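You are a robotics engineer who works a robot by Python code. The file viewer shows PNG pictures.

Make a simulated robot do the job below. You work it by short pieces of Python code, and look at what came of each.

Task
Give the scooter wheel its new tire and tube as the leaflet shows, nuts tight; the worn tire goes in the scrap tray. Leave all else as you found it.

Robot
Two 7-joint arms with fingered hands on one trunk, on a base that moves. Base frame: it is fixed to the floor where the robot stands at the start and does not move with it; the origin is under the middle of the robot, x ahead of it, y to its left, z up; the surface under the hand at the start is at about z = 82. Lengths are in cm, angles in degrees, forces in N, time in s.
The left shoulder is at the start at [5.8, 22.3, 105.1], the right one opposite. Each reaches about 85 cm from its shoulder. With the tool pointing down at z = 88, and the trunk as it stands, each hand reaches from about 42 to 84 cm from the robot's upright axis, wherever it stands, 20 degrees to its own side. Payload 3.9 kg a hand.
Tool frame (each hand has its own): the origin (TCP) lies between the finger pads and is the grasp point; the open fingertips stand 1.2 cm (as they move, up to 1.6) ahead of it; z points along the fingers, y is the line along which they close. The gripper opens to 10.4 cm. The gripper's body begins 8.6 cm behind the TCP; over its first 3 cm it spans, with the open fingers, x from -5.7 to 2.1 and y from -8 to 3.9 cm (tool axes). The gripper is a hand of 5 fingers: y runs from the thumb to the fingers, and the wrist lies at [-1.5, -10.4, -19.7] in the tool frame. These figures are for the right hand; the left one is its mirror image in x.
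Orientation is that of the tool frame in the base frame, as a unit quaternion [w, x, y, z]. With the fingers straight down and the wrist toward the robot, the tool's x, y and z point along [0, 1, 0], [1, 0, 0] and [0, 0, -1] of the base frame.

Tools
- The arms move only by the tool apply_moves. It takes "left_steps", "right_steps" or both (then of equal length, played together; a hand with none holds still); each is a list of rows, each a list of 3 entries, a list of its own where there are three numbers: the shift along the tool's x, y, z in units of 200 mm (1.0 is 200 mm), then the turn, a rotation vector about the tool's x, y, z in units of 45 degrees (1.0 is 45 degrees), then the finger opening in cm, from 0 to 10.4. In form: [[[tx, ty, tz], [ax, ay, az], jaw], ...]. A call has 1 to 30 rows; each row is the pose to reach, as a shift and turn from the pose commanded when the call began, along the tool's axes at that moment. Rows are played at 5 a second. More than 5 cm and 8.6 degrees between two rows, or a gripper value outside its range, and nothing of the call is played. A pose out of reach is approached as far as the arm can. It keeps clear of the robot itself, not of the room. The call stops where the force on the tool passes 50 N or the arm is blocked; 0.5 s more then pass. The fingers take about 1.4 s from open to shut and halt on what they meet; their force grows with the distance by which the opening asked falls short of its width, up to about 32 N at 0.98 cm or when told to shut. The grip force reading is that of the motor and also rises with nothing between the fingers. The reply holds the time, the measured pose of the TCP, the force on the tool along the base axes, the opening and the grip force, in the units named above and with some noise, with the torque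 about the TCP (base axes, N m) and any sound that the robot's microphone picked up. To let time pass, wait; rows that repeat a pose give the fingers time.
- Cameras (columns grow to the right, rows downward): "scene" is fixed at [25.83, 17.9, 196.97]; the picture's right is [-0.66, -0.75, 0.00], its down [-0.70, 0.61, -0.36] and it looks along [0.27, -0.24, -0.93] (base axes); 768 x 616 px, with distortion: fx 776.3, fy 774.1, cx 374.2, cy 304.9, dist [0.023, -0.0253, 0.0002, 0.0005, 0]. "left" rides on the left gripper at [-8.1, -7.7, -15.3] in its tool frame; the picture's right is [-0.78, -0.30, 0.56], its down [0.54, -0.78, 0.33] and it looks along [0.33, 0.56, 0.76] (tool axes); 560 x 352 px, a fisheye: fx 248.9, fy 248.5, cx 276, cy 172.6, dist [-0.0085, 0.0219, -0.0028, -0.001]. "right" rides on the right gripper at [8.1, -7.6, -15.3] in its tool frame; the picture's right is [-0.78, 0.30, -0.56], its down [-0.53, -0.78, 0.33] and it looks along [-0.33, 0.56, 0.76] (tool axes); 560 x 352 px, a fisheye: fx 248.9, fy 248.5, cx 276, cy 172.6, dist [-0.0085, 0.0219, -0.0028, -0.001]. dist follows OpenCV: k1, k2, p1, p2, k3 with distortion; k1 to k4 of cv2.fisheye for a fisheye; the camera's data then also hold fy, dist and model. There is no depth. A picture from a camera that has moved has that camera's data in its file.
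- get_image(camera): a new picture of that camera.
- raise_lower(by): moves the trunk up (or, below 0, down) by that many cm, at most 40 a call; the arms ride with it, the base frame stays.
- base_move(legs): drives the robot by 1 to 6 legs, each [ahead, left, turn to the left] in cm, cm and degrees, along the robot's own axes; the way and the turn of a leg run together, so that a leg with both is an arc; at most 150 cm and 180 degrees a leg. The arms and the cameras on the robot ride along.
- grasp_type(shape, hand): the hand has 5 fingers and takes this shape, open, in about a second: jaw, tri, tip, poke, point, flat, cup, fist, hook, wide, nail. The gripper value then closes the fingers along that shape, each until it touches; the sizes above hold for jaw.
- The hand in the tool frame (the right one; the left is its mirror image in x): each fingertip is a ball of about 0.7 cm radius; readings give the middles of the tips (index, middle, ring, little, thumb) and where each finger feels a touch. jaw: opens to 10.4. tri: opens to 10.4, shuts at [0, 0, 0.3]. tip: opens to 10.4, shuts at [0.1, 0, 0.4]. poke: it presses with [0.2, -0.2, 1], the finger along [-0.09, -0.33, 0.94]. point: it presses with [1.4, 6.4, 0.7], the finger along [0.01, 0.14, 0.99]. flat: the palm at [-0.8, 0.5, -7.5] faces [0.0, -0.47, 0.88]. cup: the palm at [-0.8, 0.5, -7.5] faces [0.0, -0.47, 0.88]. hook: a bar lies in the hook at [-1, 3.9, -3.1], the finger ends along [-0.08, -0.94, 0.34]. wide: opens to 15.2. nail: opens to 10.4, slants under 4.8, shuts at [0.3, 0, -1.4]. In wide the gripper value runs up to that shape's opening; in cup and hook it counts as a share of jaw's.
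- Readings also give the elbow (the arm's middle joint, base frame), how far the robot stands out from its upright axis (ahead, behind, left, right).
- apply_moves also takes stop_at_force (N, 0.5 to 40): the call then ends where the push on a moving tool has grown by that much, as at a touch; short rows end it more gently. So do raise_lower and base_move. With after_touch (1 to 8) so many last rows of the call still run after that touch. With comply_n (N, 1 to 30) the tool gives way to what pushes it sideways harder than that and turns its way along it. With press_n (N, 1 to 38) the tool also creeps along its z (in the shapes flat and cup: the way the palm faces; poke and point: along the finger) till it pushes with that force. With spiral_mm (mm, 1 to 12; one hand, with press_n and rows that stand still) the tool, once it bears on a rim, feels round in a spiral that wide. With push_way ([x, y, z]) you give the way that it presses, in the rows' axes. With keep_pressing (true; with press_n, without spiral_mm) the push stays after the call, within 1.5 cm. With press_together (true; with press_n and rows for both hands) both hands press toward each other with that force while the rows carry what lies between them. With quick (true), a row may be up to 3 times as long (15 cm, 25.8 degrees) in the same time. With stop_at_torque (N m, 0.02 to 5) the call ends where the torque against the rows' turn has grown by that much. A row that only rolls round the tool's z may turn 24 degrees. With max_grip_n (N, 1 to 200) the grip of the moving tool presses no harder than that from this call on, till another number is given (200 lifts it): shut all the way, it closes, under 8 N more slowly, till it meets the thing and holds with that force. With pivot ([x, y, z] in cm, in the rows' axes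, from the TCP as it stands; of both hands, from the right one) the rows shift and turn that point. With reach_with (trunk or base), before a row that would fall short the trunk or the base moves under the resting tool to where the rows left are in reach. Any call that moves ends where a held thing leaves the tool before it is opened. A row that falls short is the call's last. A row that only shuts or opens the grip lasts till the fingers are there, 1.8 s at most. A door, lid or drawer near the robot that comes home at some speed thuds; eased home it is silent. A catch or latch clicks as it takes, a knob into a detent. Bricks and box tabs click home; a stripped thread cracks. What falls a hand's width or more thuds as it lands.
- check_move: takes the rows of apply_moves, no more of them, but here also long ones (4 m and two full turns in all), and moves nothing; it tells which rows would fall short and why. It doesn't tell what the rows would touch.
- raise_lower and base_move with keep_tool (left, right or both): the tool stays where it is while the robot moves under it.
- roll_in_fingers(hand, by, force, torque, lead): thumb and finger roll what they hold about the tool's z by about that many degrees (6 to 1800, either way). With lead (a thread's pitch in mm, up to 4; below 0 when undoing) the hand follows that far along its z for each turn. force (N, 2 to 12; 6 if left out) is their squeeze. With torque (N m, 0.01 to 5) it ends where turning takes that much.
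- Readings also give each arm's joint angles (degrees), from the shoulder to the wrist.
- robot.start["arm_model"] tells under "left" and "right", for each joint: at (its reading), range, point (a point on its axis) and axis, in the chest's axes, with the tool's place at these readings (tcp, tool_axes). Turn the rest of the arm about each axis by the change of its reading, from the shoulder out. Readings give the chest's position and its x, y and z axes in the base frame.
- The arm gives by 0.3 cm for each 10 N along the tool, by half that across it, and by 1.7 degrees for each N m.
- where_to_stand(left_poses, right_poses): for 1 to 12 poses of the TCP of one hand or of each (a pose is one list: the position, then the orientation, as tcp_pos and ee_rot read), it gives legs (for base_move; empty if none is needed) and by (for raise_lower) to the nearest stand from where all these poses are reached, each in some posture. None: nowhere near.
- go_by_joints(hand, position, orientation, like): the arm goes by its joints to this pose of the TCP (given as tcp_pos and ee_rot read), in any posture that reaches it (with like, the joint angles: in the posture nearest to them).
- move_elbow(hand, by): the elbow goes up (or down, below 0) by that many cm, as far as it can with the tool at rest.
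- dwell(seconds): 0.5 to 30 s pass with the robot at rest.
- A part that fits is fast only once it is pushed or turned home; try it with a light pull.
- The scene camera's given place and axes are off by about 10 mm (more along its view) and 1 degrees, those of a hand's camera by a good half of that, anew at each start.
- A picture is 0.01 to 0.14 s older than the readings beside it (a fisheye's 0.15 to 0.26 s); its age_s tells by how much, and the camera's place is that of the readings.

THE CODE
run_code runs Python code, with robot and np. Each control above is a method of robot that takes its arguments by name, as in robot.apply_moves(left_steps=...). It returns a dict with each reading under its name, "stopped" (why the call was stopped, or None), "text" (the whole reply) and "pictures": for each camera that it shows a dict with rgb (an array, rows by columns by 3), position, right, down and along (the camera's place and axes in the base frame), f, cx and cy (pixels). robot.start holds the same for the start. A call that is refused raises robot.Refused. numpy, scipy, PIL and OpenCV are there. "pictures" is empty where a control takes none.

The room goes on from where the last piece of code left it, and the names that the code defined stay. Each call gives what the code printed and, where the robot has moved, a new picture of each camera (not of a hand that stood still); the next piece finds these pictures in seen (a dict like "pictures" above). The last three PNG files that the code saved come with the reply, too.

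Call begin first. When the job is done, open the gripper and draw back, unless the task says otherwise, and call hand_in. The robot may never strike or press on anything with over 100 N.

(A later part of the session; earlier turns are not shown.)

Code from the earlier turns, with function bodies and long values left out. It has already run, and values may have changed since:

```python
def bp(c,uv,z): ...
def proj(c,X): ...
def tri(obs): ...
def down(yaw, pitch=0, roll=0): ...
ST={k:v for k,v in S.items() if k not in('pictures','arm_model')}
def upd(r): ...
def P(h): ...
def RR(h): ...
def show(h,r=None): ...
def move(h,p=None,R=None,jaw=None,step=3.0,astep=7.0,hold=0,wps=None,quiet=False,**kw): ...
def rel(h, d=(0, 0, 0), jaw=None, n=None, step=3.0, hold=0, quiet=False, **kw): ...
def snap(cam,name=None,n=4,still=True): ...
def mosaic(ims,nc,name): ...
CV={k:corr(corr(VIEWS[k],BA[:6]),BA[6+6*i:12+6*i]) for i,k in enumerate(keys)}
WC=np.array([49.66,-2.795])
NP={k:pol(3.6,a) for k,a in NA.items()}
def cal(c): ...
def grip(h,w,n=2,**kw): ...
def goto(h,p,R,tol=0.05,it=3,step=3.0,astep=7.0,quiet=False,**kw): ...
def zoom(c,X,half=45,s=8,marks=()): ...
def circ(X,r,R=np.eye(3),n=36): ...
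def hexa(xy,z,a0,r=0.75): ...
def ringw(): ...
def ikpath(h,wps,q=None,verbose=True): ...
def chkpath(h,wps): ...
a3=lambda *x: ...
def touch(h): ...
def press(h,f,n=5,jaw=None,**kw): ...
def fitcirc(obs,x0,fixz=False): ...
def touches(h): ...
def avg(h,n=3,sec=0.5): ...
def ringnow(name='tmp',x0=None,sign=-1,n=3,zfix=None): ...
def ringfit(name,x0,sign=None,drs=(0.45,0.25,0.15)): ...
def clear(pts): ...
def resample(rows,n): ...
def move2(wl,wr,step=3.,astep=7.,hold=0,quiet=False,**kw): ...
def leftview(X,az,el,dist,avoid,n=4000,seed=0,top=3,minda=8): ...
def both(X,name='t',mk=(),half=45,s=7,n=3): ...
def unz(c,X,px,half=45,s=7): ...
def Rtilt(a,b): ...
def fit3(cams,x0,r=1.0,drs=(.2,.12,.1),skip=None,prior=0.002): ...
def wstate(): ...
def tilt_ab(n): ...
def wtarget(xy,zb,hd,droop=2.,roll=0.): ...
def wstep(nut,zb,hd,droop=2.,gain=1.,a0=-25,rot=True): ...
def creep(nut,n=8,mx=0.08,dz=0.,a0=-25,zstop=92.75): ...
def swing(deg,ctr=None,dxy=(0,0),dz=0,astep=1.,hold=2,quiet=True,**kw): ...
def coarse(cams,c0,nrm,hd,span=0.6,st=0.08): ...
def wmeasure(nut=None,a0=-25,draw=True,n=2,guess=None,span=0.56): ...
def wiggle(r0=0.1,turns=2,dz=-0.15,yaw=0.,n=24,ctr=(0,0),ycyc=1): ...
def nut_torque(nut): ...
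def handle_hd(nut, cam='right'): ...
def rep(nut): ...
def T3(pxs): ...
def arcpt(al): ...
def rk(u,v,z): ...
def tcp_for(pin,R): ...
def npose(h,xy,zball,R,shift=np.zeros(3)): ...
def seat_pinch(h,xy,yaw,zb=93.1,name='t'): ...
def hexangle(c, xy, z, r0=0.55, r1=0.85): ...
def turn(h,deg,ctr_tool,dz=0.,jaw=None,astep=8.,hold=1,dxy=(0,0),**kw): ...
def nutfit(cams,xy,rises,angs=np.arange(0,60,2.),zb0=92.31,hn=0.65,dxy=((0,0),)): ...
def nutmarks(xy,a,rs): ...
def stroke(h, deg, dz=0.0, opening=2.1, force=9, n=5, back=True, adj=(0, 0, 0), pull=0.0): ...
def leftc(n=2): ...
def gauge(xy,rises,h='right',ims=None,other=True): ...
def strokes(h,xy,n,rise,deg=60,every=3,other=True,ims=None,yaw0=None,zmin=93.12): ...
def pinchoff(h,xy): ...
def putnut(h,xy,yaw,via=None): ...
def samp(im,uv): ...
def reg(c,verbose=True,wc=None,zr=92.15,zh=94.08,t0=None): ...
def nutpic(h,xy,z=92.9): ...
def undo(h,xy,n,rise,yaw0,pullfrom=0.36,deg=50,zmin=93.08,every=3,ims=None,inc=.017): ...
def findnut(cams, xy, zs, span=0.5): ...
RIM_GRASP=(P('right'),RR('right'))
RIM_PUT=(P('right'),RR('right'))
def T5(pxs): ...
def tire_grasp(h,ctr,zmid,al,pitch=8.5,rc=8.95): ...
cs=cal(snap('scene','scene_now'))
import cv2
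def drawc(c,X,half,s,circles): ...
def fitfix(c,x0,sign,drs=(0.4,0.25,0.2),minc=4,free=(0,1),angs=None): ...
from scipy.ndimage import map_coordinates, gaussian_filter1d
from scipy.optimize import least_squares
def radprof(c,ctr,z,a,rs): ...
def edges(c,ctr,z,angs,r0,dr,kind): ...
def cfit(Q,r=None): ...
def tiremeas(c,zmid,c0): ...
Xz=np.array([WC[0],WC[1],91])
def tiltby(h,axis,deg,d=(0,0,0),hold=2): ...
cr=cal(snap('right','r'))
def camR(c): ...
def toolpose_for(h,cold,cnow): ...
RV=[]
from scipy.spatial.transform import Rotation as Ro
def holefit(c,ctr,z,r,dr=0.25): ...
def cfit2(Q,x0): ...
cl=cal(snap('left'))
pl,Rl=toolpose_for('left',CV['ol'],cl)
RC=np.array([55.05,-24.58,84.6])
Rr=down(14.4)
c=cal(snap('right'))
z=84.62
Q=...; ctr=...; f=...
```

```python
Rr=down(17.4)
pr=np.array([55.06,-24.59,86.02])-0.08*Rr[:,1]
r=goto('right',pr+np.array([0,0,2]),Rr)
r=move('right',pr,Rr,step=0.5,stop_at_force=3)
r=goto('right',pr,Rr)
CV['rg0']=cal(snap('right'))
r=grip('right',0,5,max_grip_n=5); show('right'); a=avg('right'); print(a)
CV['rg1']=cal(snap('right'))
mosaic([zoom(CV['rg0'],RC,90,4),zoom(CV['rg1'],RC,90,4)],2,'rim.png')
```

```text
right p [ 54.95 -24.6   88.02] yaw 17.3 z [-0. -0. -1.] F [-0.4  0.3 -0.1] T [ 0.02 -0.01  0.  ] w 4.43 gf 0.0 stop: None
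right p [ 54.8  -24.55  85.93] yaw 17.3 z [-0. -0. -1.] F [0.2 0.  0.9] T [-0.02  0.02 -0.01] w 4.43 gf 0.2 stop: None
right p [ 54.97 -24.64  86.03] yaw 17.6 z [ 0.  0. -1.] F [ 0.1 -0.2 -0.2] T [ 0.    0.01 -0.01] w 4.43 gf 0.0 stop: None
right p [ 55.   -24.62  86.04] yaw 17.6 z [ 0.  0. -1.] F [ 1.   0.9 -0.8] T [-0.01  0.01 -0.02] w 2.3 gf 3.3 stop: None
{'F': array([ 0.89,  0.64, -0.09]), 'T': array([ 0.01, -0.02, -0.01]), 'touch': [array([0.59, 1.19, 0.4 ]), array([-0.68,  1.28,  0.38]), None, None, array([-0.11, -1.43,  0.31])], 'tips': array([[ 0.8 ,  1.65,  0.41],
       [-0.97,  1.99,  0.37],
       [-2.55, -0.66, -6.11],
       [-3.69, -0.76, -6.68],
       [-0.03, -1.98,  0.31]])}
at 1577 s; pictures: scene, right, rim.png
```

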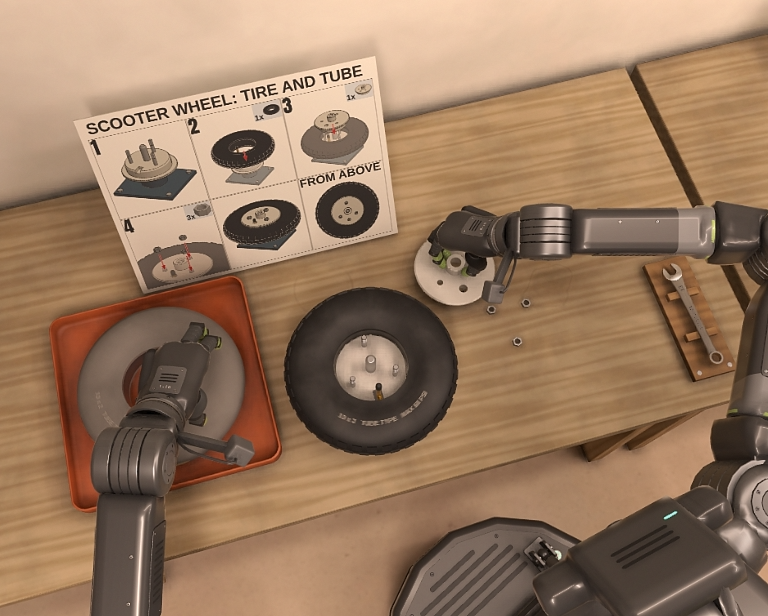

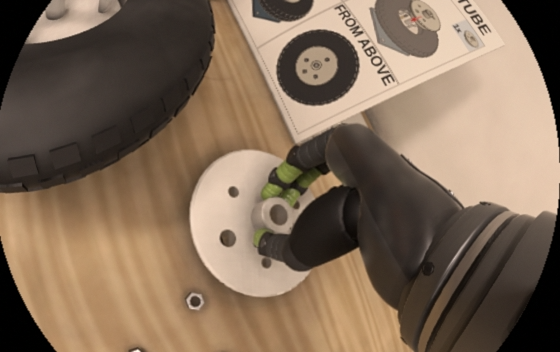

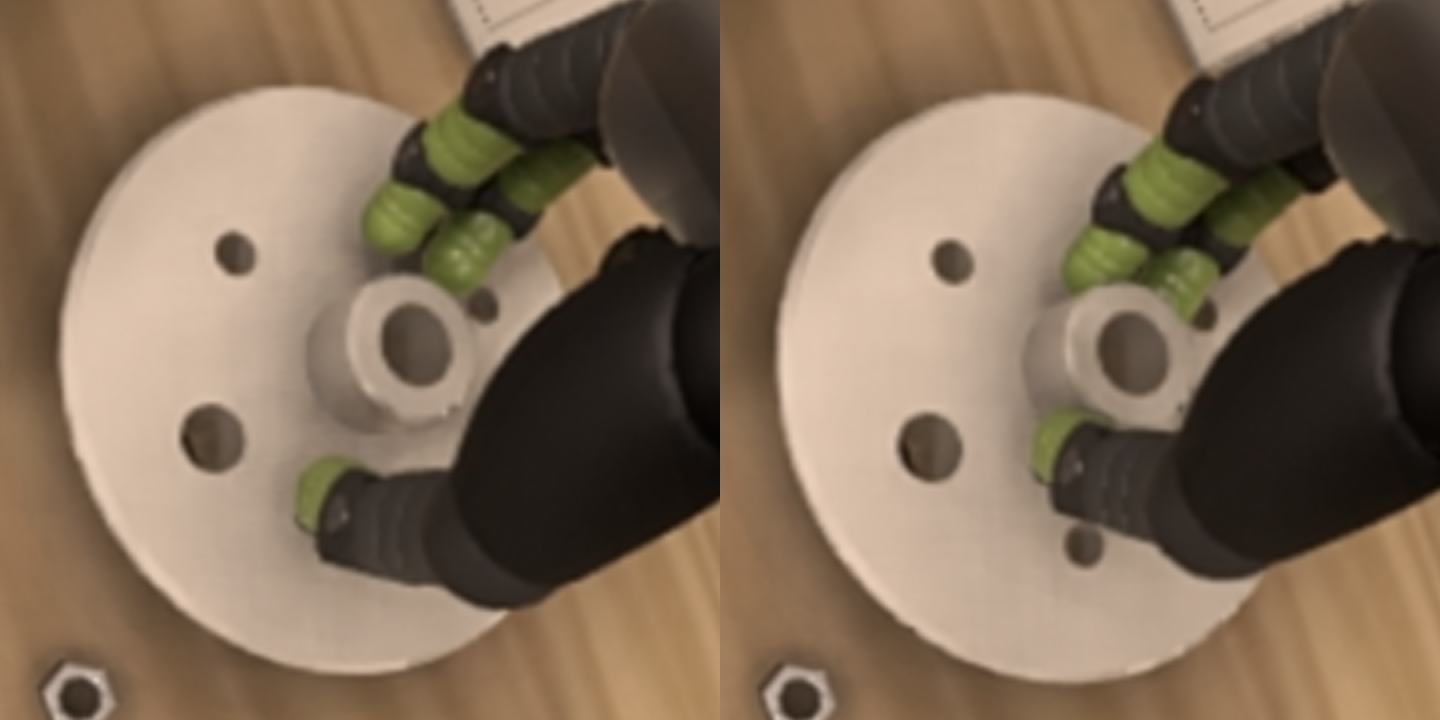

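```python
def projN(c,Q): 
    return np.array([proj(c,q) for q in Q]).reshape(-1,2)
try:
    _t=np.array(proj(cl,np.array([[50,0,90],[51,0,90.]]))); vec_ok=_t.shape==(2,2)
except Exception: vec_ok=False
if vec_ok: projN=lambda c,Q: np.array(proj(c,np.asarray(Q,float)))
print(vec_ok)
def ray(c,uv):
    q=np.array(bp(c,uv,c['position'][2]-10)); d=q-np.array(c['position']); return d/np.linalg.norm(d)
def pp(a,r): return r*np.array([np.cos(np.radians(a)),np.sin(np.radians(a))])
RIMF={'out':((0,0),0,6.36,'fall'),'A':(pp(-24.8,3.6),0,.45,'rise'),'B':(pp(95.2,3.6),0,.45,'rise'),'C':(pp(-144.8,3.6),0,.45,'rise'),'V':(pp(155.2,3.87),0,.655,'rise'),'bore':((0,0),1.78,.82,'rise')}
def rimedges(c,t,R,use,dr):
    g=np.asarray(c['rgbf'],float).mean(2); out=[]
    for k,angs in use.items():
        ctr,z,r0,kind=RIMF[k]; d=dr if k=='out' else min(dr,.35)
        rs=np.arange(r0-d,r0+d+1e-6,0.02)
        for a in angs:
            Q=np.c_[ctr[0]+rs*np.cos(np.radians(a)),ctr[1]+rs*np.sin(np.radians(a)),np.full(len(rs),z)]@R.T+t
            uv=projN(c,Q); p=gaussian_filter1d(map_coordinates(g,[uv[:,1],uv[:,0]],order=3),2,mode='nearest')
            gr=np.gradient(p)*(1 if kind=='rise' else -1); i=np.argmax(gr)
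            if 0<i<len(rs)-1 and gr[i]>0.8: out.append((k,uv[i],ray(c,uv[i])))
    return out
def rimfit(cams,t,R,drs=(0.5,0.3,0.2,0.2),fixtilt=False):
    t=np.array(t,float);R=R.copy()
    for dr in drs:
        E=[(c,rimedges(c,t,R,use,dr)) for c,use in cams]
        def f(v):
            w=v[3:6].copy()
            if fixtilt: w[:2]=0
            Rn=Ro.from_rotvec(w).as_matrix()@R; tn=t+v[:3]; res=[]
            for c,e in E:
                o=Rn.T@(np.array(c['position'])-tn); D=np.array([x[2] for x in e])@Rn
                zs=np.array([RIMF[x[0]][1] for x in e]); cs=np.array([RIMF[x[0]][0] for x in e],float); r0=np.array([RIMF[x[0]][2] for x in e])
                s=(zs-o[2])/D[:,2]; Q=o+D*s[:,None]
                res.append(np.hypot(Q[:,0]-cs[:,0],Q[:,1]-cs[:,1])-r0)
            return np.concatenate(res+[v[3:5]*1e-3])
        s=least_squares(f,np.zeros(6),loss='soft_l1',f_scale=.02)
        w=s.x[3:6].copy()
        if fixtilt: w[:2]=0
        R=Ro.from_rotvec(w).as_matrix()@R; t=t+s.x[:3]
    return t,R,np.median(np.abs(s.fun)),E
def rimrep(t,R,e=None,nm=''):
    print(nm,'t',np.round(t,3),'yaw %.2f'%np.degrees(np.arctan2(R[1,0],R[0,0])),'tilt(x,y) deg',np.round(np.degrees(R[:2,2]),2),'' if e is None else 'res %.3f'%e)
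full=range(0,360,15)
USE_R={'out':list(range(20,70,4))+list(range(180,250,4)),'B':full,'V':full,'C':full,'bore':range(-30,230,12)}
t,R,e,E=rimfit([(CV['rg1'],USE_R)],RC,Ro.from_euler('z',2.4,degrees=True).as_matrix()); rimrep(t,R,e,'on table')
REF_T=(t,R)
r=grip('right',0,3,max_grip_n=10); a=avg('right'); print(a)
r=rel('right',(0,0,2),step=0.4,hold=2); a=avg('right'); print(a)
c=cal(snap('right')); CV['rg2']=c
t,R,e,E=rimfit([(c,USE_R)],t+np.array([0,0,2]),R); rimrep(t,R,e,'lifted')
Q=np.array([bp(c,x[1],86.6) for x in E[0][1]])
mosaic([zoom(c,t,90,5,marks=[(Q,(255,0,0))])],1,'rim.png')
```

```text
True
Traceback (most recent call last):
  File "code2", line 18, in bp
    d=ray(c,uv); P=np.array(c['position'],float)
  File "code138", line 9, in ray
    q=np.array(bp(c,uv,c['position'][2]-10)); d=q-np.array(c['position']); return d/np.linalg.norm(d)
               ~~^^^^^^^^^^^^^^^^^^^^^^^^^^
  File "code2", line 18, in bp
    d=ray(c,uv); P=np.array(c['position'],float)
  File "code138", line 9, in ray
    q=np.array(bp(c,uv,c['position'][2]-10)); d=q-np.array(c['position']); return d/np.linalg.norm(d)
               ~~^^^^^^^^^^^^^^^^^^^^^^^^^^
RecursionError: maximum recursion depth exceeded
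at 1577 s; pictures: none, as the robot has not moved
```

```python
def ray(c,uv):
    uv=np.array(uv,float); single=uv.ndim==1; uv=uv.reshape(-1,2)
    K=np.array([[c['f'],0,c['cx']],[0,c['fy'],c['cy']],[0,0,1.]])
    if 'fish' in str(c['model']):
        xd=(uv[:,0]-c['cx'])/c['f']; yd=(uv[:,1]-c['cy'])/c['fy']; td=np.hypot(xd,yd); k=np.array(c['dist'],float); th=td.copy()
        for _ in range(10):
            t2=th*th; th=th-(th*(1+k[0]*t2+k[1]*t2**2+k[2]*t2**3+k[3]*t2**4)-td)/(1+3*k[0]*t2+5*k[1]*t2**2+7*k[2]*t2**3+9*k[3]*t2**4)
        s=np.sin(th)/np.maximum(td,1e-12); d=np.c_[xd*s,yd*s,np.cos(th)]
    else:
        n=cv2.undistortPoints(uv.reshape(-1,1,2),K,np.array(c['dist'],float)).reshape(-1,2); d=np.c_[n,np.ones(len(n))]
    d=d@np.array([c['right'],c['down'],c['along']],float); d/=np.linalg.norm(d,axis=1)[:,None]
    return d[0] if single else d
for c in (cl,cr,cs):
    q=np.array([52.,-6,91]); print(c['model'],bp(c,proj(c,q),91.))
import types,dis
def gl(code):
    s=set(i.argval for i in dis.get_instructions(code) if i.opname=='LOAD_GLOBAL')
    for k in code.co_consts:
        if isinstance(k,types.CodeType): s|=gl(k)
    return s
users={}
for n,fn in list(globals().items()):
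    if isinstance(fn,types.FunctionType) and fn.__code__.co_filename.startswith('code'):
        for g in gl(fn.__code__): users.setdefault(g,[]).append((n,fn.__code__.co_filename))
import builtins
print({g:(type(globals().get(g)).__name__, getattr(getattr(globals().get(g),'__code__',None),'co_filename','')) for g in users if not hasattr(builtins,g)})
print(users['ray'])
```

```text
fisheye [52. -6. 91.]
fisheye [52. -6. 91.]
radial [52. -6. 91.]
[('bp', 'code2'), ('tri', 'code2'), ('viewpose', 'code5'), ('pairtri', 'code7'), ('fit3', 'code44'), ('rimedges', 'code138')]
at 1577 s; pictures: none, as the robot has not moved
```

```python
print(tri([(cl,proj(cl,q)),(cr,proj(cr,q))]), bp(cl,proj(cl,np.array([q,q+[1,0,0]])),91.))
full=range(0,360,15)
USE_R={'out':list(range(20,70,4))+list(range(180,250,4)),'B':full,'V':full,'C':full,'bore':range(-30,230,12)}
def rimmarks(t,R):
    return [(np.c_[np.array(v[0])+np.array([pp(a,v[2]) for a in range(0,360,6 if k=='out' else 24)]),np.full(60 if k=='out' else 15,v[1])]@R.T+t,(255,0,0)) for k,v in RIMF.items()]
t,R,e,E=rimfit([(CV['rg1'],USE_R)],RC,Ro.from_euler('z',2.4,degrees=True).as_matrix()); rimrep(t,R,e,'on table')
REF_T=(t,R)
t0,R0_,e,E=rimfit([(CV['rg1'],USE_R)],RC,Ro.from_euler('z',2.4,degrees=True).as_matrix(),fixtilt=True); rimrep(t0,R0_,e,'on table, flat')
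r=grip('right',0,3,max_grip_n=10); a=avg('right'); print(a)
r=rel('right',(0,0,2),step=0.4,hold=2); a=avg('right'); print(a)
c=cal(snap('right')); CV['rg2']=c
t,R,e,E=rimfit([(c,USE_R)],t+np.array([0,0,2]),R); rimrep(t,R,e,'lifted')
mosaic([zoom(CV['rg1'],REF_T[0],90,4,marks=rimmarks(*REF_T)),zoom(c,t,90,4,marks=rimmarks(t,R))],2,'rim.png')
```

```text
(array([52., -6., 91.]), [0.0, 0.0]) [[52. -6. 91.]
 [53. -6. 91.]]
on table t [ 54.94 -24.77  84.61] yaw 2.26 tilt(x,y) deg [ 0.81 -0.  ] res 0.018
on table, flat t [ 54.96 -24.78  84.61] yaw 2.26 tilt(x,y) deg [0. 0.] res 0.020
{'F': array([0.76, 0.49, 0.38]), 'T': array([0.01, 0.  , 0.02]), 'touch': [array([0.6 , 1.22, 0.4 ]), array([-0.67,  1.33,  0.42]), None, None, array([-0.16, -1.42,  0.31])], 'tips': array([[ 1.  ,  1.59,  0.42],
       [-0.87,  1.8 ,  0.41],
       [-2.49, -0.43, -6.52],
       [-3.73, -0.54, -6.99],
       [ 0.05, -1.9 ,  0.29]])}
right p [ 54.89 -24.78  88.01] yaw 17.4 z [-0. -0. -1.] F [ 0.5  0.2 -2.8] T [0.   0.   0.03] w 2.01 gf 10.4 stop: None
{'F': array([ 0.17,  0.05, -2.82]), 'T': array([ 0.  ,  0.  , -0.01]), 'touch': [array([0.61, 1.09, 0.33]), array([-0.85,  1.27,  0.42]), None, None, array([-0.09, -1.43,  0.32])], 'tips': array([[ 1.  ,  1.59,  0.42],
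       [-0.86,  1.84,  0.41],
       [-2.49, -0.43, -6.52],
       [-3.73, -0.54, -6.99],
       [ 0.  , -1.93,  0.34]])}
lifted t [ 54.86 -24.92  86.47] yaw 3.29 tilt(x,y) deg [ 1.55 -0.52] res 0.019
at 1582 s; pictures: scene, right, rim.png
```

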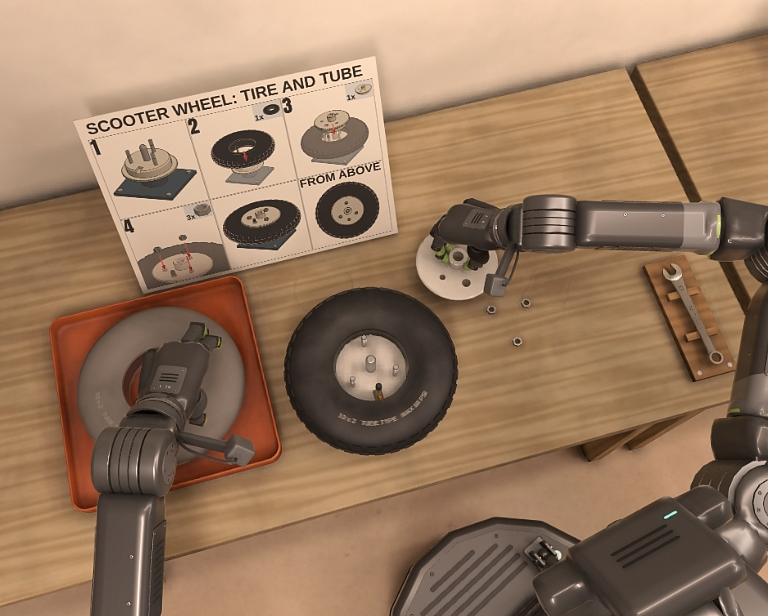

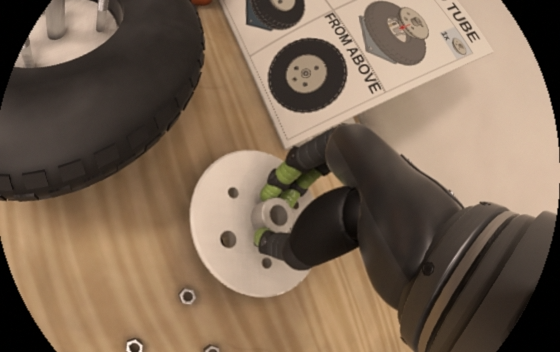

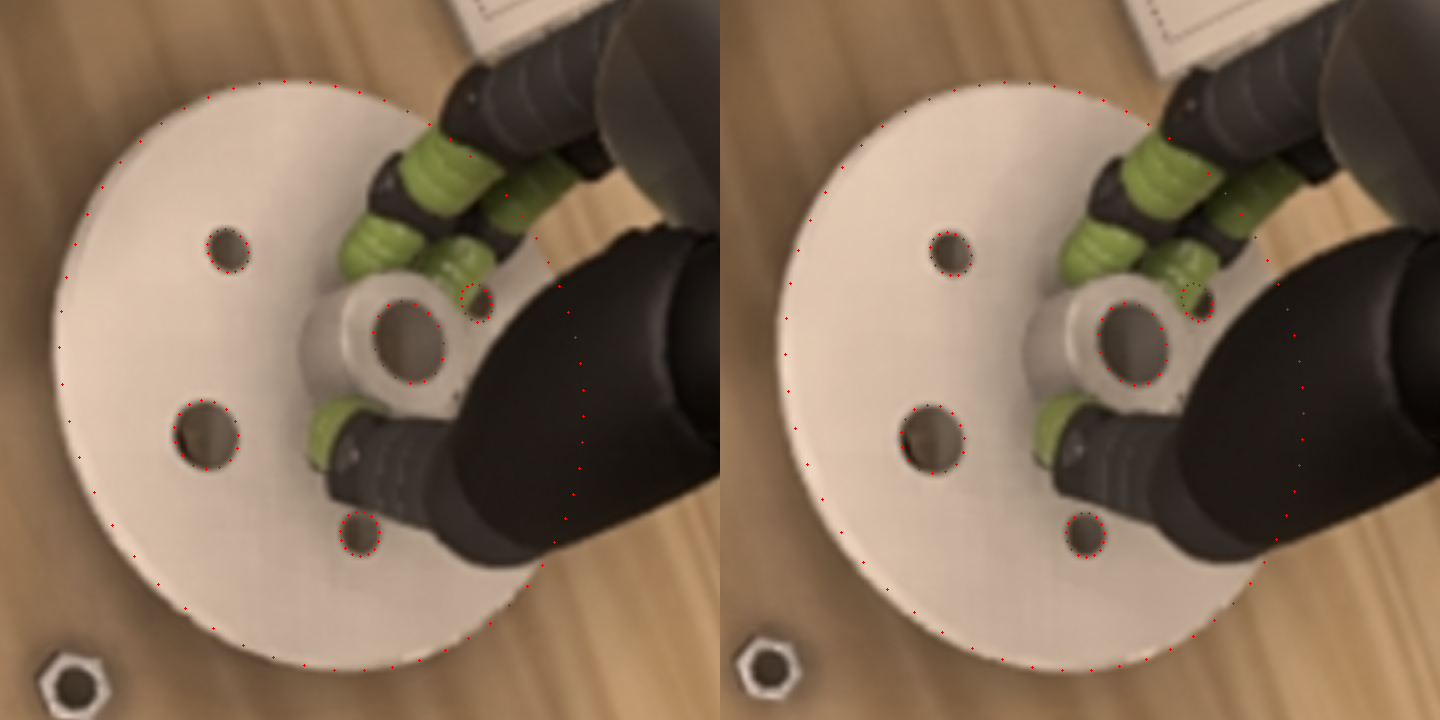

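```python
def inhand(t,R,h='right'): return RR(h).T@(t-P(h)), RR(h).T@R
IH=inhand(t,R); print(IH)
Rr=down(14.1)
r=move('right',np.array([54.9,-24.7,99.8]),Rr,step=1.5); assert not r['stopped']
r=move('right',np.array([49.66,-13,99.8]),Rr,step=1.5,hold=2); assert not r['stopped']
c=cal(snap('right')); CV['rg3']=c
t,R,e,E=rimfit([(c,USE_R)],P('right')+RR('right')@IH[0],RR('right')@IH[1]); rimrep(t,R,e,'carried'); print(inhand(t,R))
cl=cal(snap('left')); CV['rg3l']=cl
ST3=np.array([[*NP[k][:2],93.2] for k in 'ABC']+[[*WC[:2],94.0]]) if isinstance(NP,dict) else None
print(ST3)
mosaic([zoom(c,Xz,60,6,marks=[(ST3,(255,0,0))]),zoom(cl,Xz+[0,0,3],60,6,marks=[(ST3,(255,0,0))]+rimmarks(t,R))],2,'rim.png')
```

```text
(array([-0.12, -0.07,  1.54]), array([[-0.24,  0.97, -0.02],
       [ 0.97,  0.24,  0.02],
       [ 0.02, -0.02, -1.  ]]))
right p [ 54.85 -24.57  99.8 ] yaw 13.6 z [-0.  0. -1.] F [-0.2  0.2 -3.3] T [ 0.02 -0.01  0.01] w 2.01 gf 10.1 stop: None
right p [ 49.73 -13.26  99.79] yaw 14.2 z [ 0.    0.01 -1.  ] F [-0.4 -0.7 -2.7] T [ 0.01 -0.02  0.01] w 2.02 gf 10.3 stop: None
carried t [ 49.72 -13.31  98.14] yaw 0.36 tilt(x,y) deg [ 1.34 -3.43] res 0.020
(array([-0.06, -0.03,  1.65]), array([[-0.24,  0.97, -0.06],
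       [ 0.97,  0.24,  0.01],
       [ 0.03, -0.05, -1.  ]]))
[[52.93 -4.31 93.2 ]
 [49.33  0.79 93.2 ]
 [46.72 -4.87 93.2 ]
 [49.66 -2.79 94.  ]]
at 1588 s; pictures: scene, right, rim.png
```

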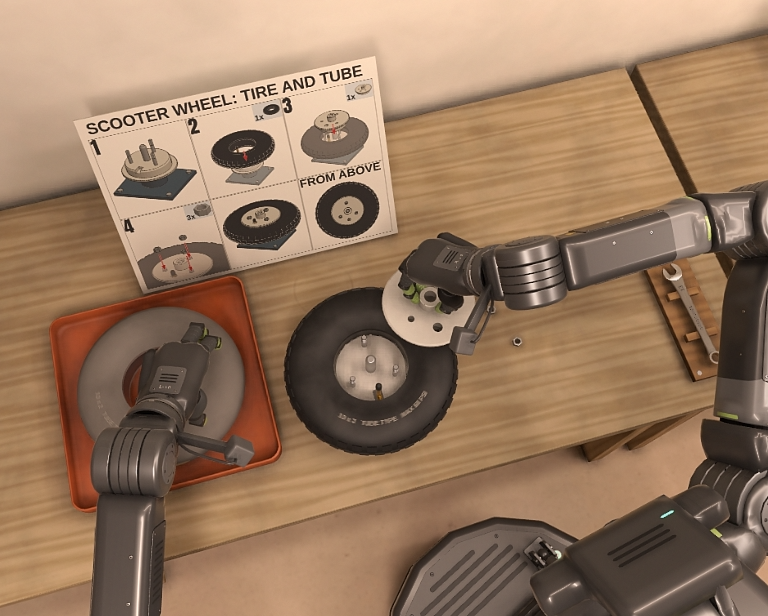

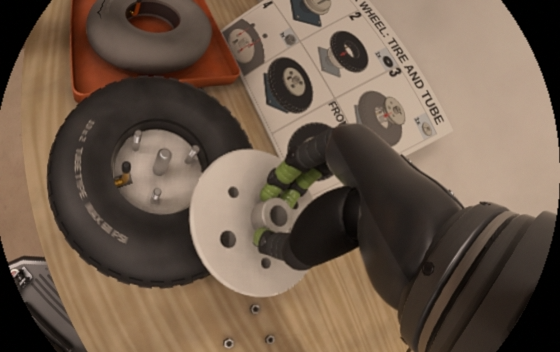

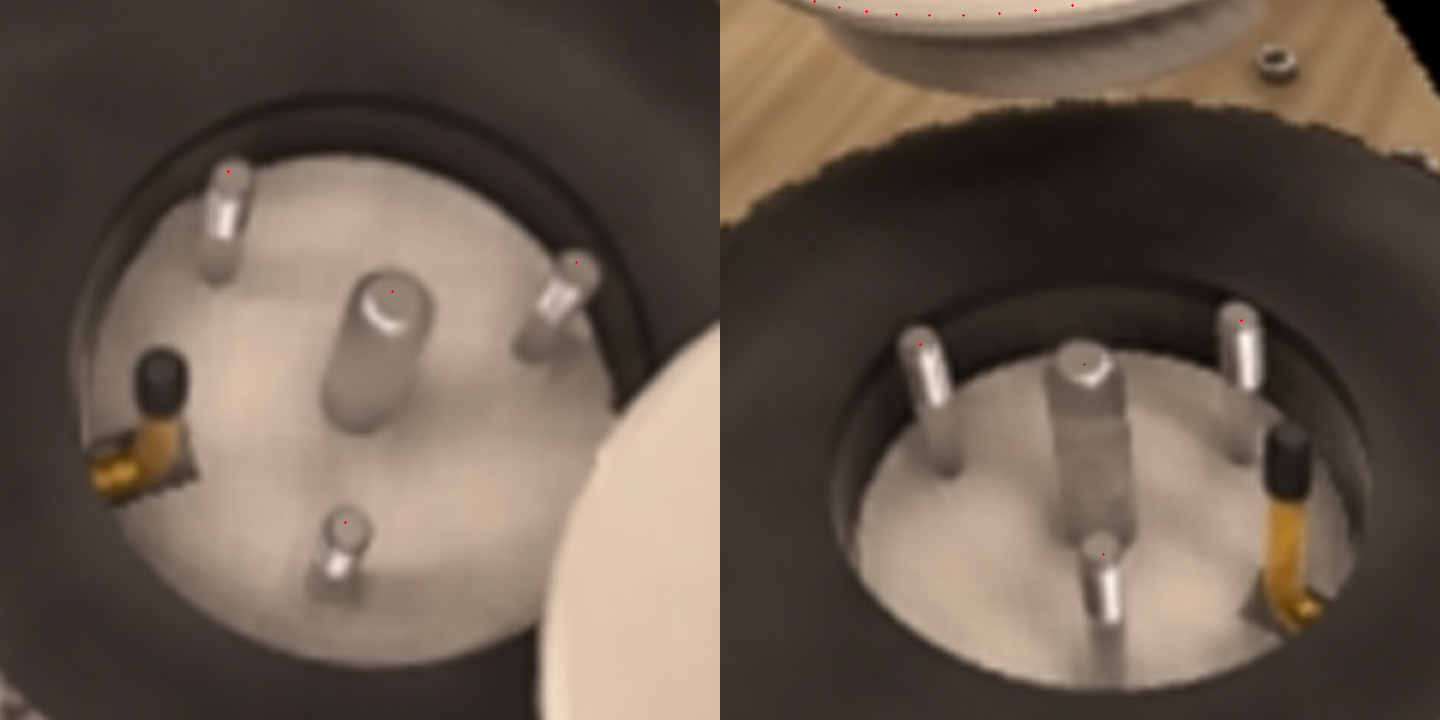

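```python
def meas_r(nm=''):
    global IH
    c=cal(snap('right'))
    t,R,e,E=rimfit([(c,USE_R)],P('right')+RR('right')@IH[0],RR('right')@IH[1],drs=(.35,.2,.2)); rimrep(t,R,e,nm); IH=inhand(t,R); print('   in hand',np.round(IH[0],3),np.round(np.degrees(IH[1][:2,2]),2),ST['time'])
    return c,t,R
IH=inhand(t,R)
print(touches('right'))
r=grip('right',0,2,max_grip_n=20); print(touches('right'))
c,t,R=meas_r('20N')
upd(robot.dwell(seconds=2.0)); print(touches('right'),ST['right_fingertips'])
c,t,R=meas_r('20N+2s')
```

```text
[array([0.71, 1.13, 0.39]), array([-0.83,  1.32,  0.38]), None, None, array([-0.18, -1.42,  0.33])]
[array([0.76, 1.04, 0.44]), array([-0.85,  1.33,  0.37]), None, None, array([-0.03, -1.38,  0.36])]
20N t [ 49.77 -13.42  98.31] yaw 0.81 tilt(x,y) deg [ 1.31 -2.22] res 0.017
   in hand [-0.17 -0.04  1.59] [-2.44  1.13] 1588.6
[array([0.72, 1.09, 0.38]), array([-0.73,  1.27,  0.45]), None, None, array([ 0.06, -1.34,  0.31])] [[1.05, 1.42, 0.35], [-0.87, 1.72, 0.41], [-2.49, -0.43, -6.52], [-3.73, -0.54, -6.99], [0.11, -1.87, 0.3]]
20N+2s t [ 49.77 -13.41  98.3 ] yaw 0.94 tilt(x,y) deg [ 1.38 -2.52] res 0.019
   in hand [-0.15 -0.04  1.59] [-2.75  1.12] 1590.6
at 1591 s; pictures: scene, right
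```

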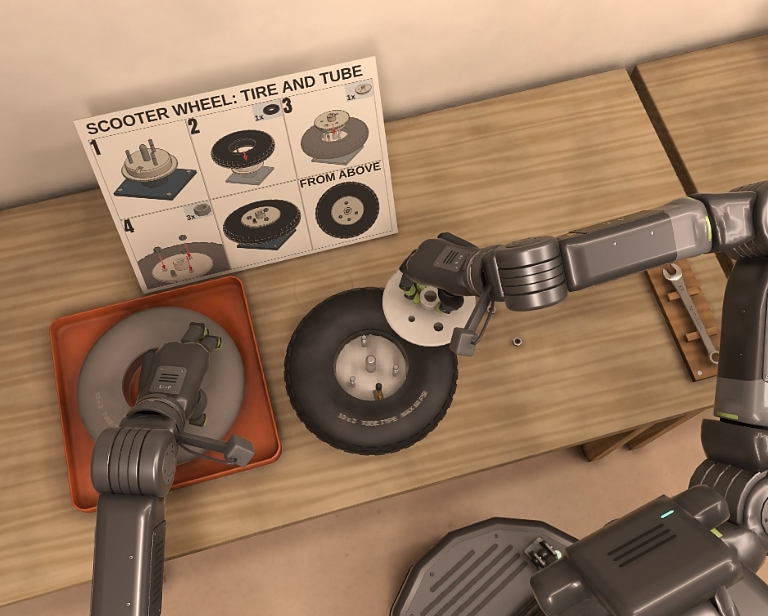

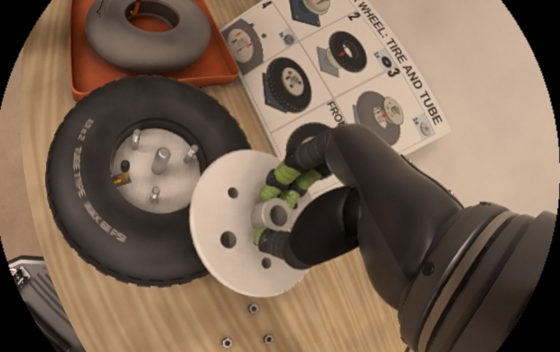

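```python
BIAS=Ro.from_rotvec([0,np.radians(0.6),0]).as_matrix()
def rimtarget(tt,yaw=0.):
    Rt=BIAS@Ro.from_euler('z',yaw,degrees=True).as_matrix()
    Rtool=Rt@IH[1].T
    return np.array(tt)-Rtool@IH[0],Rtool
p,Rt=rimtarget([WC[0],WC[1],98.0])
r=move('right',p,Rt,step=1.5,astep=2)
p,Rt=rimtarget([WC[0],WC[1],97.4])
r=goto('right',p,Rt,it=2)
c,t,R=meas_r('over')
cl=cal(snap('left'))
mosaic([zoom(c,t,100,3,marks=rimmarks(t,R)),zoom(cl,Xz+[0,0,4.5],75,5,marks=[(ST3,(0,255,0))]+rimmarks(t,R))],2,'rim.png')
```

```text
right p [49.42 -2.37 99.52] yaw 13.5 z [ 0.02 -0.04 -1.  ] F [ 0.4 -0.9 -3. ] T [0.03 0.   0.03] w 1.7 gf 20.2 stop: None
right p [49.7  -2.49 98.95] yaw 13.2 z [ 0.02 -0.03 -1.  ] F [-0.3  0.3 -3.3] T [ 0.01 -0.01 -0.02] w 1.74 gf 19.8 stop: None
over t [49.78 -2.7  97.34] yaw -0.49 tilt(x,y) deg [ 0.45 -0.36] res 0.019
   in hand [-0.16  0.01  1.61] [-2.66  1.08] 1595.4
at 1595 s; pictures: scene, right, rim.png
```

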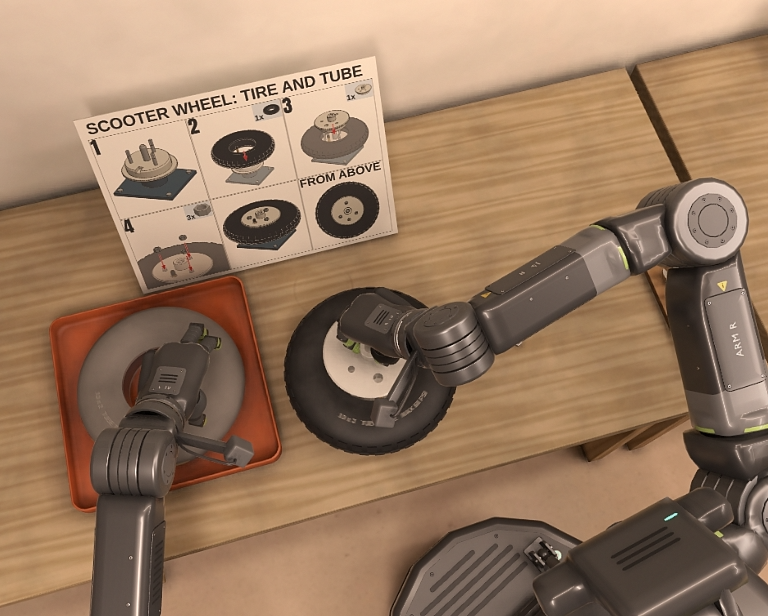

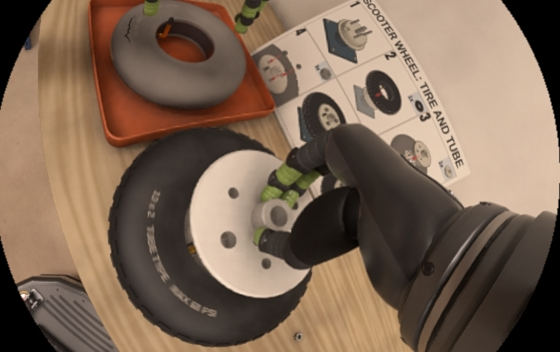

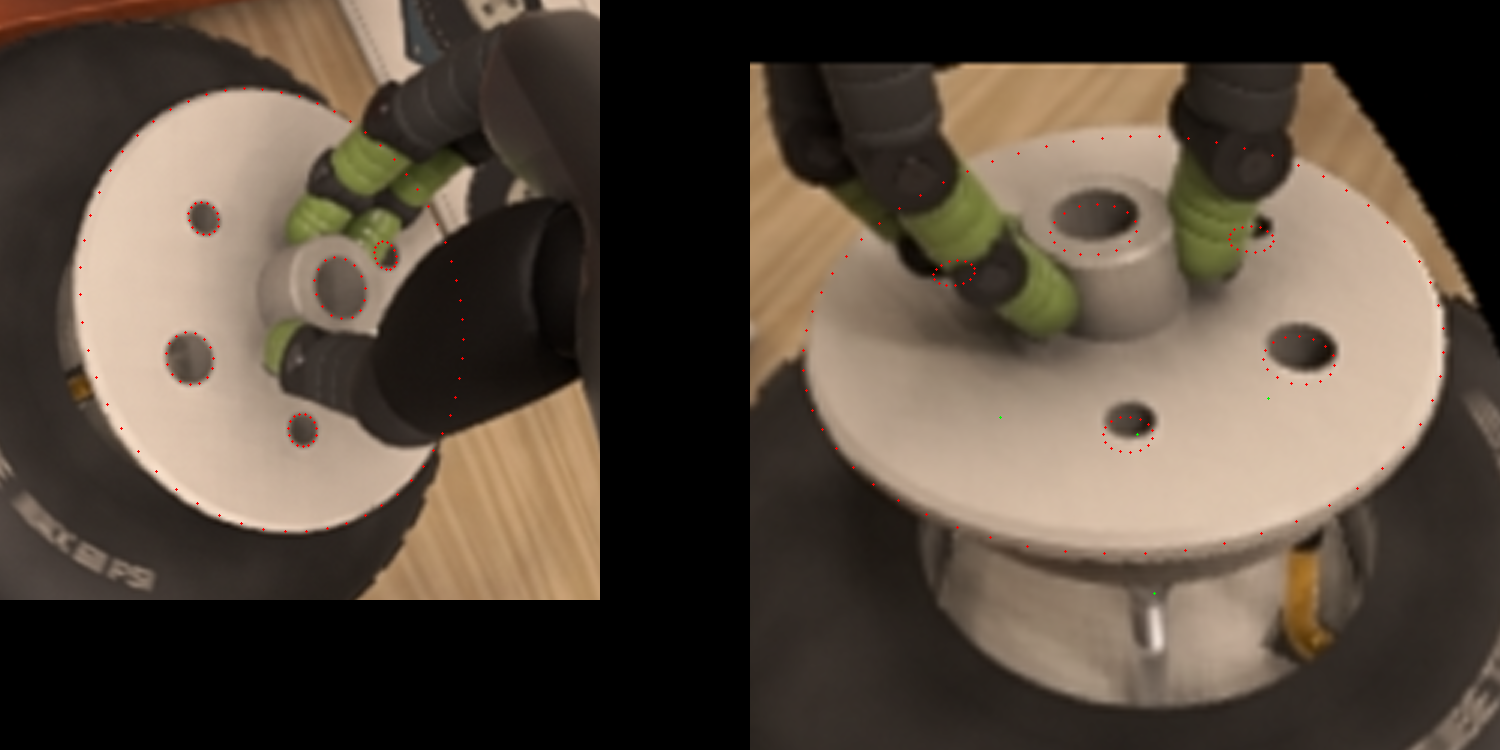

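```python
def shiftcam(c,s):
    d=dict(c); d['position']=np.array(c['position'],float)+s; return d
def regstuds(c,X,half,s,pxs):
    uv=np.array([unz(c,X,p,half,s) for p in pxs])
    f=least_squares(lambda v:np.r_[(projN(shiftcam(c,v),ST3)-uv).ravel(),v*1.0],np.zeros(3)); return f.x,f.fun
s3,res=regstuds(CV['rg3'],Xz,60,6,[(578,271),(232,177),(346,529),(394,296)]); print(s3,res)
s3l,res=regstuds(CV['rg3l'],Xz+[0,0,3],60,6,[(198,342),(381,549),(517,319),(363,361)]); print(s3l,res)
A=shiftcam(CV['rg3'],s3); AL=shiftcam(CV['rg3l'],s3l)
def patch(c,ctr,z,ang,r0=6.8,r1=11,n=1):
    g=np.asarray(c['rgbf'],float).mean(2)
    a=np.radians(np.arange(ang[0],ang[1],0.4)); rr=np.arange(r0,r1,0.06)
    Aa,Rr_=np.meshgrid(a,rr)
    zz=z-((Rr_-8.6)**2)*0.09
    Q=np.stack([ctr[0]+Rr_*np.cos(Aa),ctr[1]+Rr_*np.sin(Aa),zz],-1).reshape(-1,3)
    uv=projN(c,Q); return map_coordinates(g,[uv[:,1],uv[:,0]],order=1).reshape(Aa.shape)
from scipy.ndimage import gaussian_filter
def hp(p): 
    q=gaussian_filter(p,1.5)-gaussian_filter(p,9); return q/q.std()
def regletters(c,ref,z,ang=(105,215),dims=(0,1,2)):
    Pr=hp(patch(ref,WC,z,ang))
    def f(v):
        s=np.zeros(3); s[list(dims)]=v
        return (hp(patch(shiftcam(c,s),WC,z,ang))-Pr).ravel()
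    s=least_squares(f,np.zeros(len(dims)),diff_step=None,x_scale=0.05,jac='3-point' if False else lambda v:np.array([(f(v+d)-f(v-d))/0.04 for d in np.eye(len(dims))*0.02]).T)
    o=np.zeros(3); o[list(dims)]=s.x
    return o,1-0.5*np.mean(s.fun**2)
for z in (92.1,92.3,92.5,92.7):
    print(z,'L vs R',regletters(AL,A,z,(105,175),(0,1)),'now R',regletters(c,A,z),regletters(c,A,z,dims=(0,1)))
print('left now',regletters(cl,AL,92.3,(105,175),(0,1)))
```

```text
[0.01 0.09 0.1 ] [ 0.02 -0.43 -0.28  0.14  0.25 -0.09 -0.01  0.31  0.01  0.09  0.1 ]
[-0.05  0.15  0.08] [ 0.18 -0.06  0.    0.13  0.12 -0.23 -0.29  0.13 -0.05  0.15  0.08]
92.1 L vs R (array([0.2, 0.3, 0. ]), np.float64(0.841335037934801)) now R (array([-0.14, -0.03,  0.14]), np.float64(0.9891209746364387)) (array([-0.13, -0.05,  0.  ]), np.float64(0.9861339368021941))
92.3 L vs R (array([0.12, 0.06, 0.  ]), np.float64(0.841314410885164)) now R (array([-0.14, -0.13,  0.15]), np.float64(0.9890140956040352)) (array([-0.12, -0.15,  0.  ]), np.float64(0.9855442793248567))
92.5 L vs R (array([ 0.05, -0.17,  0.  ]), np.float64(0.8410983212486257)) now R (array([-0.14, -0.23,  0.16]), np.float64(0.988784616006232)) (array([-0.12, -0.25,  0.  ]), np.float64(0.9848134814534641))
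92.7 L vs R (array([-0.02, -0.41,  0.  ]), np.float64(0.8409928096702044)) now R (array([-0.13, -0.33,  0.17]), np.float64(0.9886384382568625)) (array([-0.12, -0.35,  0.  ]), np.float64(0.9840369006618455))
left now (array([-0.2 ,  0.07,  0.  ]), np.float64(0.9929658386336919))
at 1595 s; pictures: none, as the robot has not moved
```

```python
USE_L={'out':list(range(-110,-75,4))+list(range(-160,-140,4))+list(range(165,200,4))+list(range(-10,15,4)),'B':full,'V':full,'bore':full}
def meas2(c=None,cl=None,pic=True):
    global IH
    if c is None: c=cal(snap('right')); cl=cal(snap('left'))
    sr,q1=regletters(c,A,92.4); sl,q2=regletters(cl,AL,92.4,(105,175),(0,1))
    cR=shiftcam(c,sr); cL=shiftcam(cl,sl)
    t,R,e,E=rimfit([(cR,USE_R)],P('right')+sr+RR('right')@IH[0],RR('right')@IH[1],drs=(.35,.2,.2)); rimrep(t,R,e,'R only')
    IH=inhand(t-sr,R)
    t2,R2,e2,E=rimfit([(cL,USE_L)],t,R,drs=(.35,.2,.2)); rimrep(t2,R2,e2,'L only')
    t3,R3,e3,E=rimfit([(cR,USE_R),(cL,USE_L)],t,R,drs=(.35,.2,.2)); rimrep(t3,R3,e3,'both  ')
    print('shifts',sr,sl,round(q1,3),round(q2,3),'offset from WC',t3[:2]-WC[:2])
    if pic: mosaic([zoom(cR,t3,100,3,marks=rimmarks(t3,R3)),zoom(cL,t3,75,5,marks=[(ST3,(0,255,0))]+rimmarks(t3,R3))],2,'rim.png')
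    return t3,R3
t3,R3=meas2(c,cl)
```

```text
R only t [49.65 -2.87 97.5 ] yaw -0.45 tilt(x,y) deg [ 0.55 -0.45] res 0.018
L only t [49.56 -2.73 97.58] yaw 0.40 tilt(x,y) deg [-0.99 -0.59] res 0.019
both   t [49.61 -2.85 97.5 ] yaw 0.05 tilt(x,y) deg [-0.12 -0.44] res 0.040
shifts [-0.14 -0.18  0.15] [-0.2   0.07  0.  ] 0.989 0.993 offset from WC [-0.05 -0.05]
at 1595 s; pictures: rim.png
```

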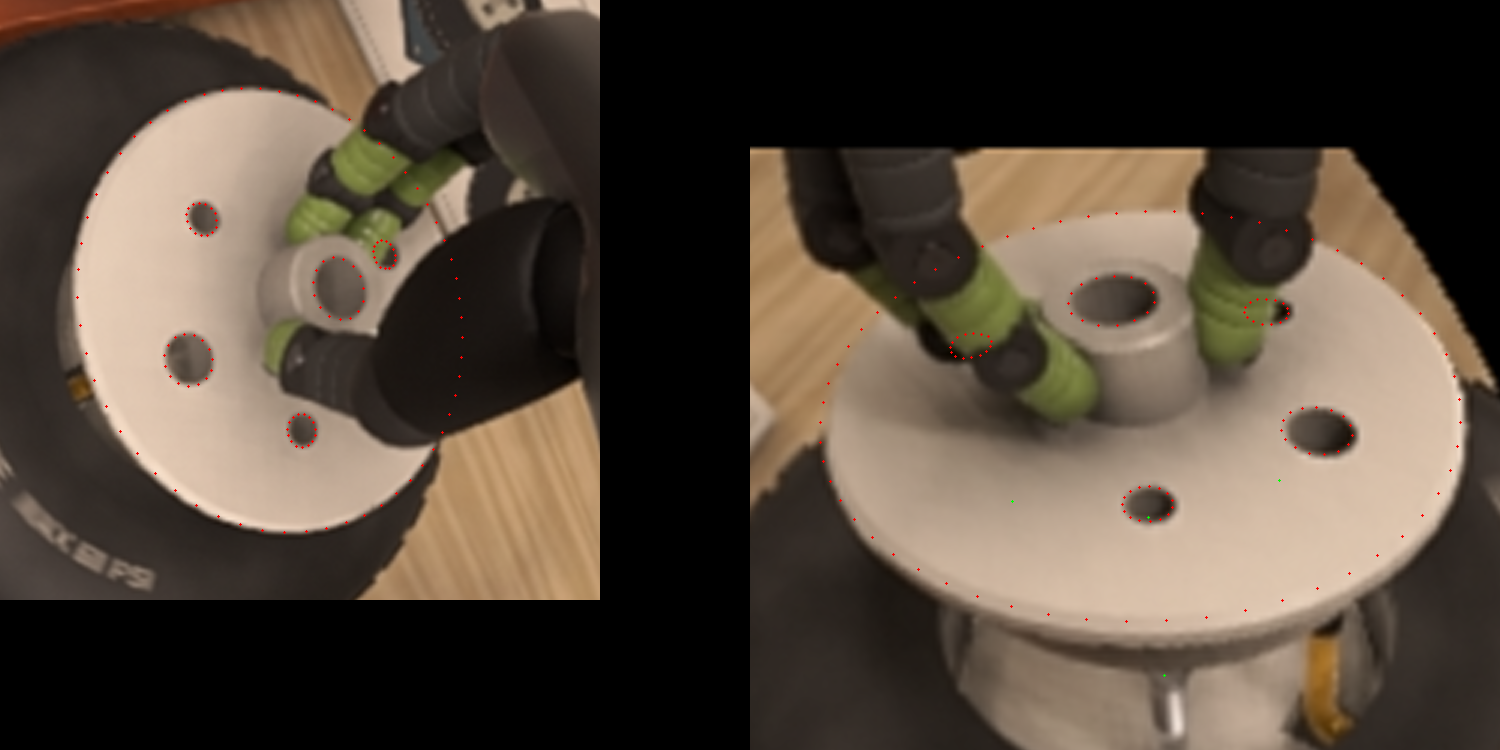

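```python
r=rel('right',(0.04,0.05,-0.5),step=0.25,stop_at_force=2.6)
for k in range(5):
    if r['stopped']: break
    r=rel('right',(0,0,-0.4),step=0.2,stop_at_force=2.6)
print(avg('right'))
t3,R3=meas2()
```

```text
right p [49.93 -2.36 98.45] yaw 13.2 z [ 0.02 -0.04 -1.  ] F [-0.6 -0.4 -3.4] T [-0.01  0.02  0.  ] w 1.66 gf 19.8 stop: None
right p [50.05 -2.44 98.16] yaw 13.3 z [ 0.02 -0.03 -1.  ] F [-0.3 -0.5 -3.7] T [ 0.02  0.   -0.01] w 1.66 gf 19.5 stop: None
right p [49.88 -2.6  97.72] yaw 13.4 z [ 0.02 -0.03 -1.  ] F [-1.2 -0.5 -3. ] T [-0.01  0.08  0.  ] w 1.66 gf 20.2 stop: None
right p [49.78 -2.43 97.32] yaw 13.3 z [ 0.02 -0.04 -1.  ] F [-0.7 -0.3 -2. ] T [-0.02  0.09  0.  ] w 1.65 gf 19.6 stop: None
right p [49.86 -2.42 97.  ] yaw 13.3 z [ 0.02 -0.04 -1.  ] F [-2.3  0.4 -2.3] T [0.02 0.12 0.01] w 1.65 gf 19.6 stop: None
right p [49.95 -2.51 96.51] yaw 13.3 z [ 0.02 -0.04 -1.  ] F [-2.2  0.  -2. ] T [0.01 0.09 0.  ] w 1.65 gf 19.9 stop: None
{'F': array([-2.47, -0.25, -2.29]), 'T': array([-0.02,  0.09, -0.01]), 'touch': [array([0.59, 1.1 , 0.41]), array([-0.7 ,  1.32,  0.4 ]), None, None, array([ 0.02, -1.39,  0.27])], 'tips': array([[ 0.83,  1.36,  0.37],
       [-0.88,  1.76,  0.44],
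       [-2.49, -0.43, -6.52],
       [-3.73, -0.54, -6.99],
       [ 0.11, -1.83,  0.29]])}
R only t [49.84 -2.83 95.07] yaw -0.16 tilt(x,y) deg [2.23 0.74] res 0.017
L only t [49.76 -2.75 95.06] yaw 0.36 tilt(x,y) deg [ 1.59 -0.03] res 0.019
both   t [49.81 -2.8  95.04] yaw 0.27 tilt(x,y) deg [2.25 0.08] res 0.039
shifts [0.08 0.02 0.16] [-0.17  0.08  0.  ] 0.987 0.993 offset from WC [ 0.15 -0.  ]
at 1602 s; pictures: scene, right, rim.png
```

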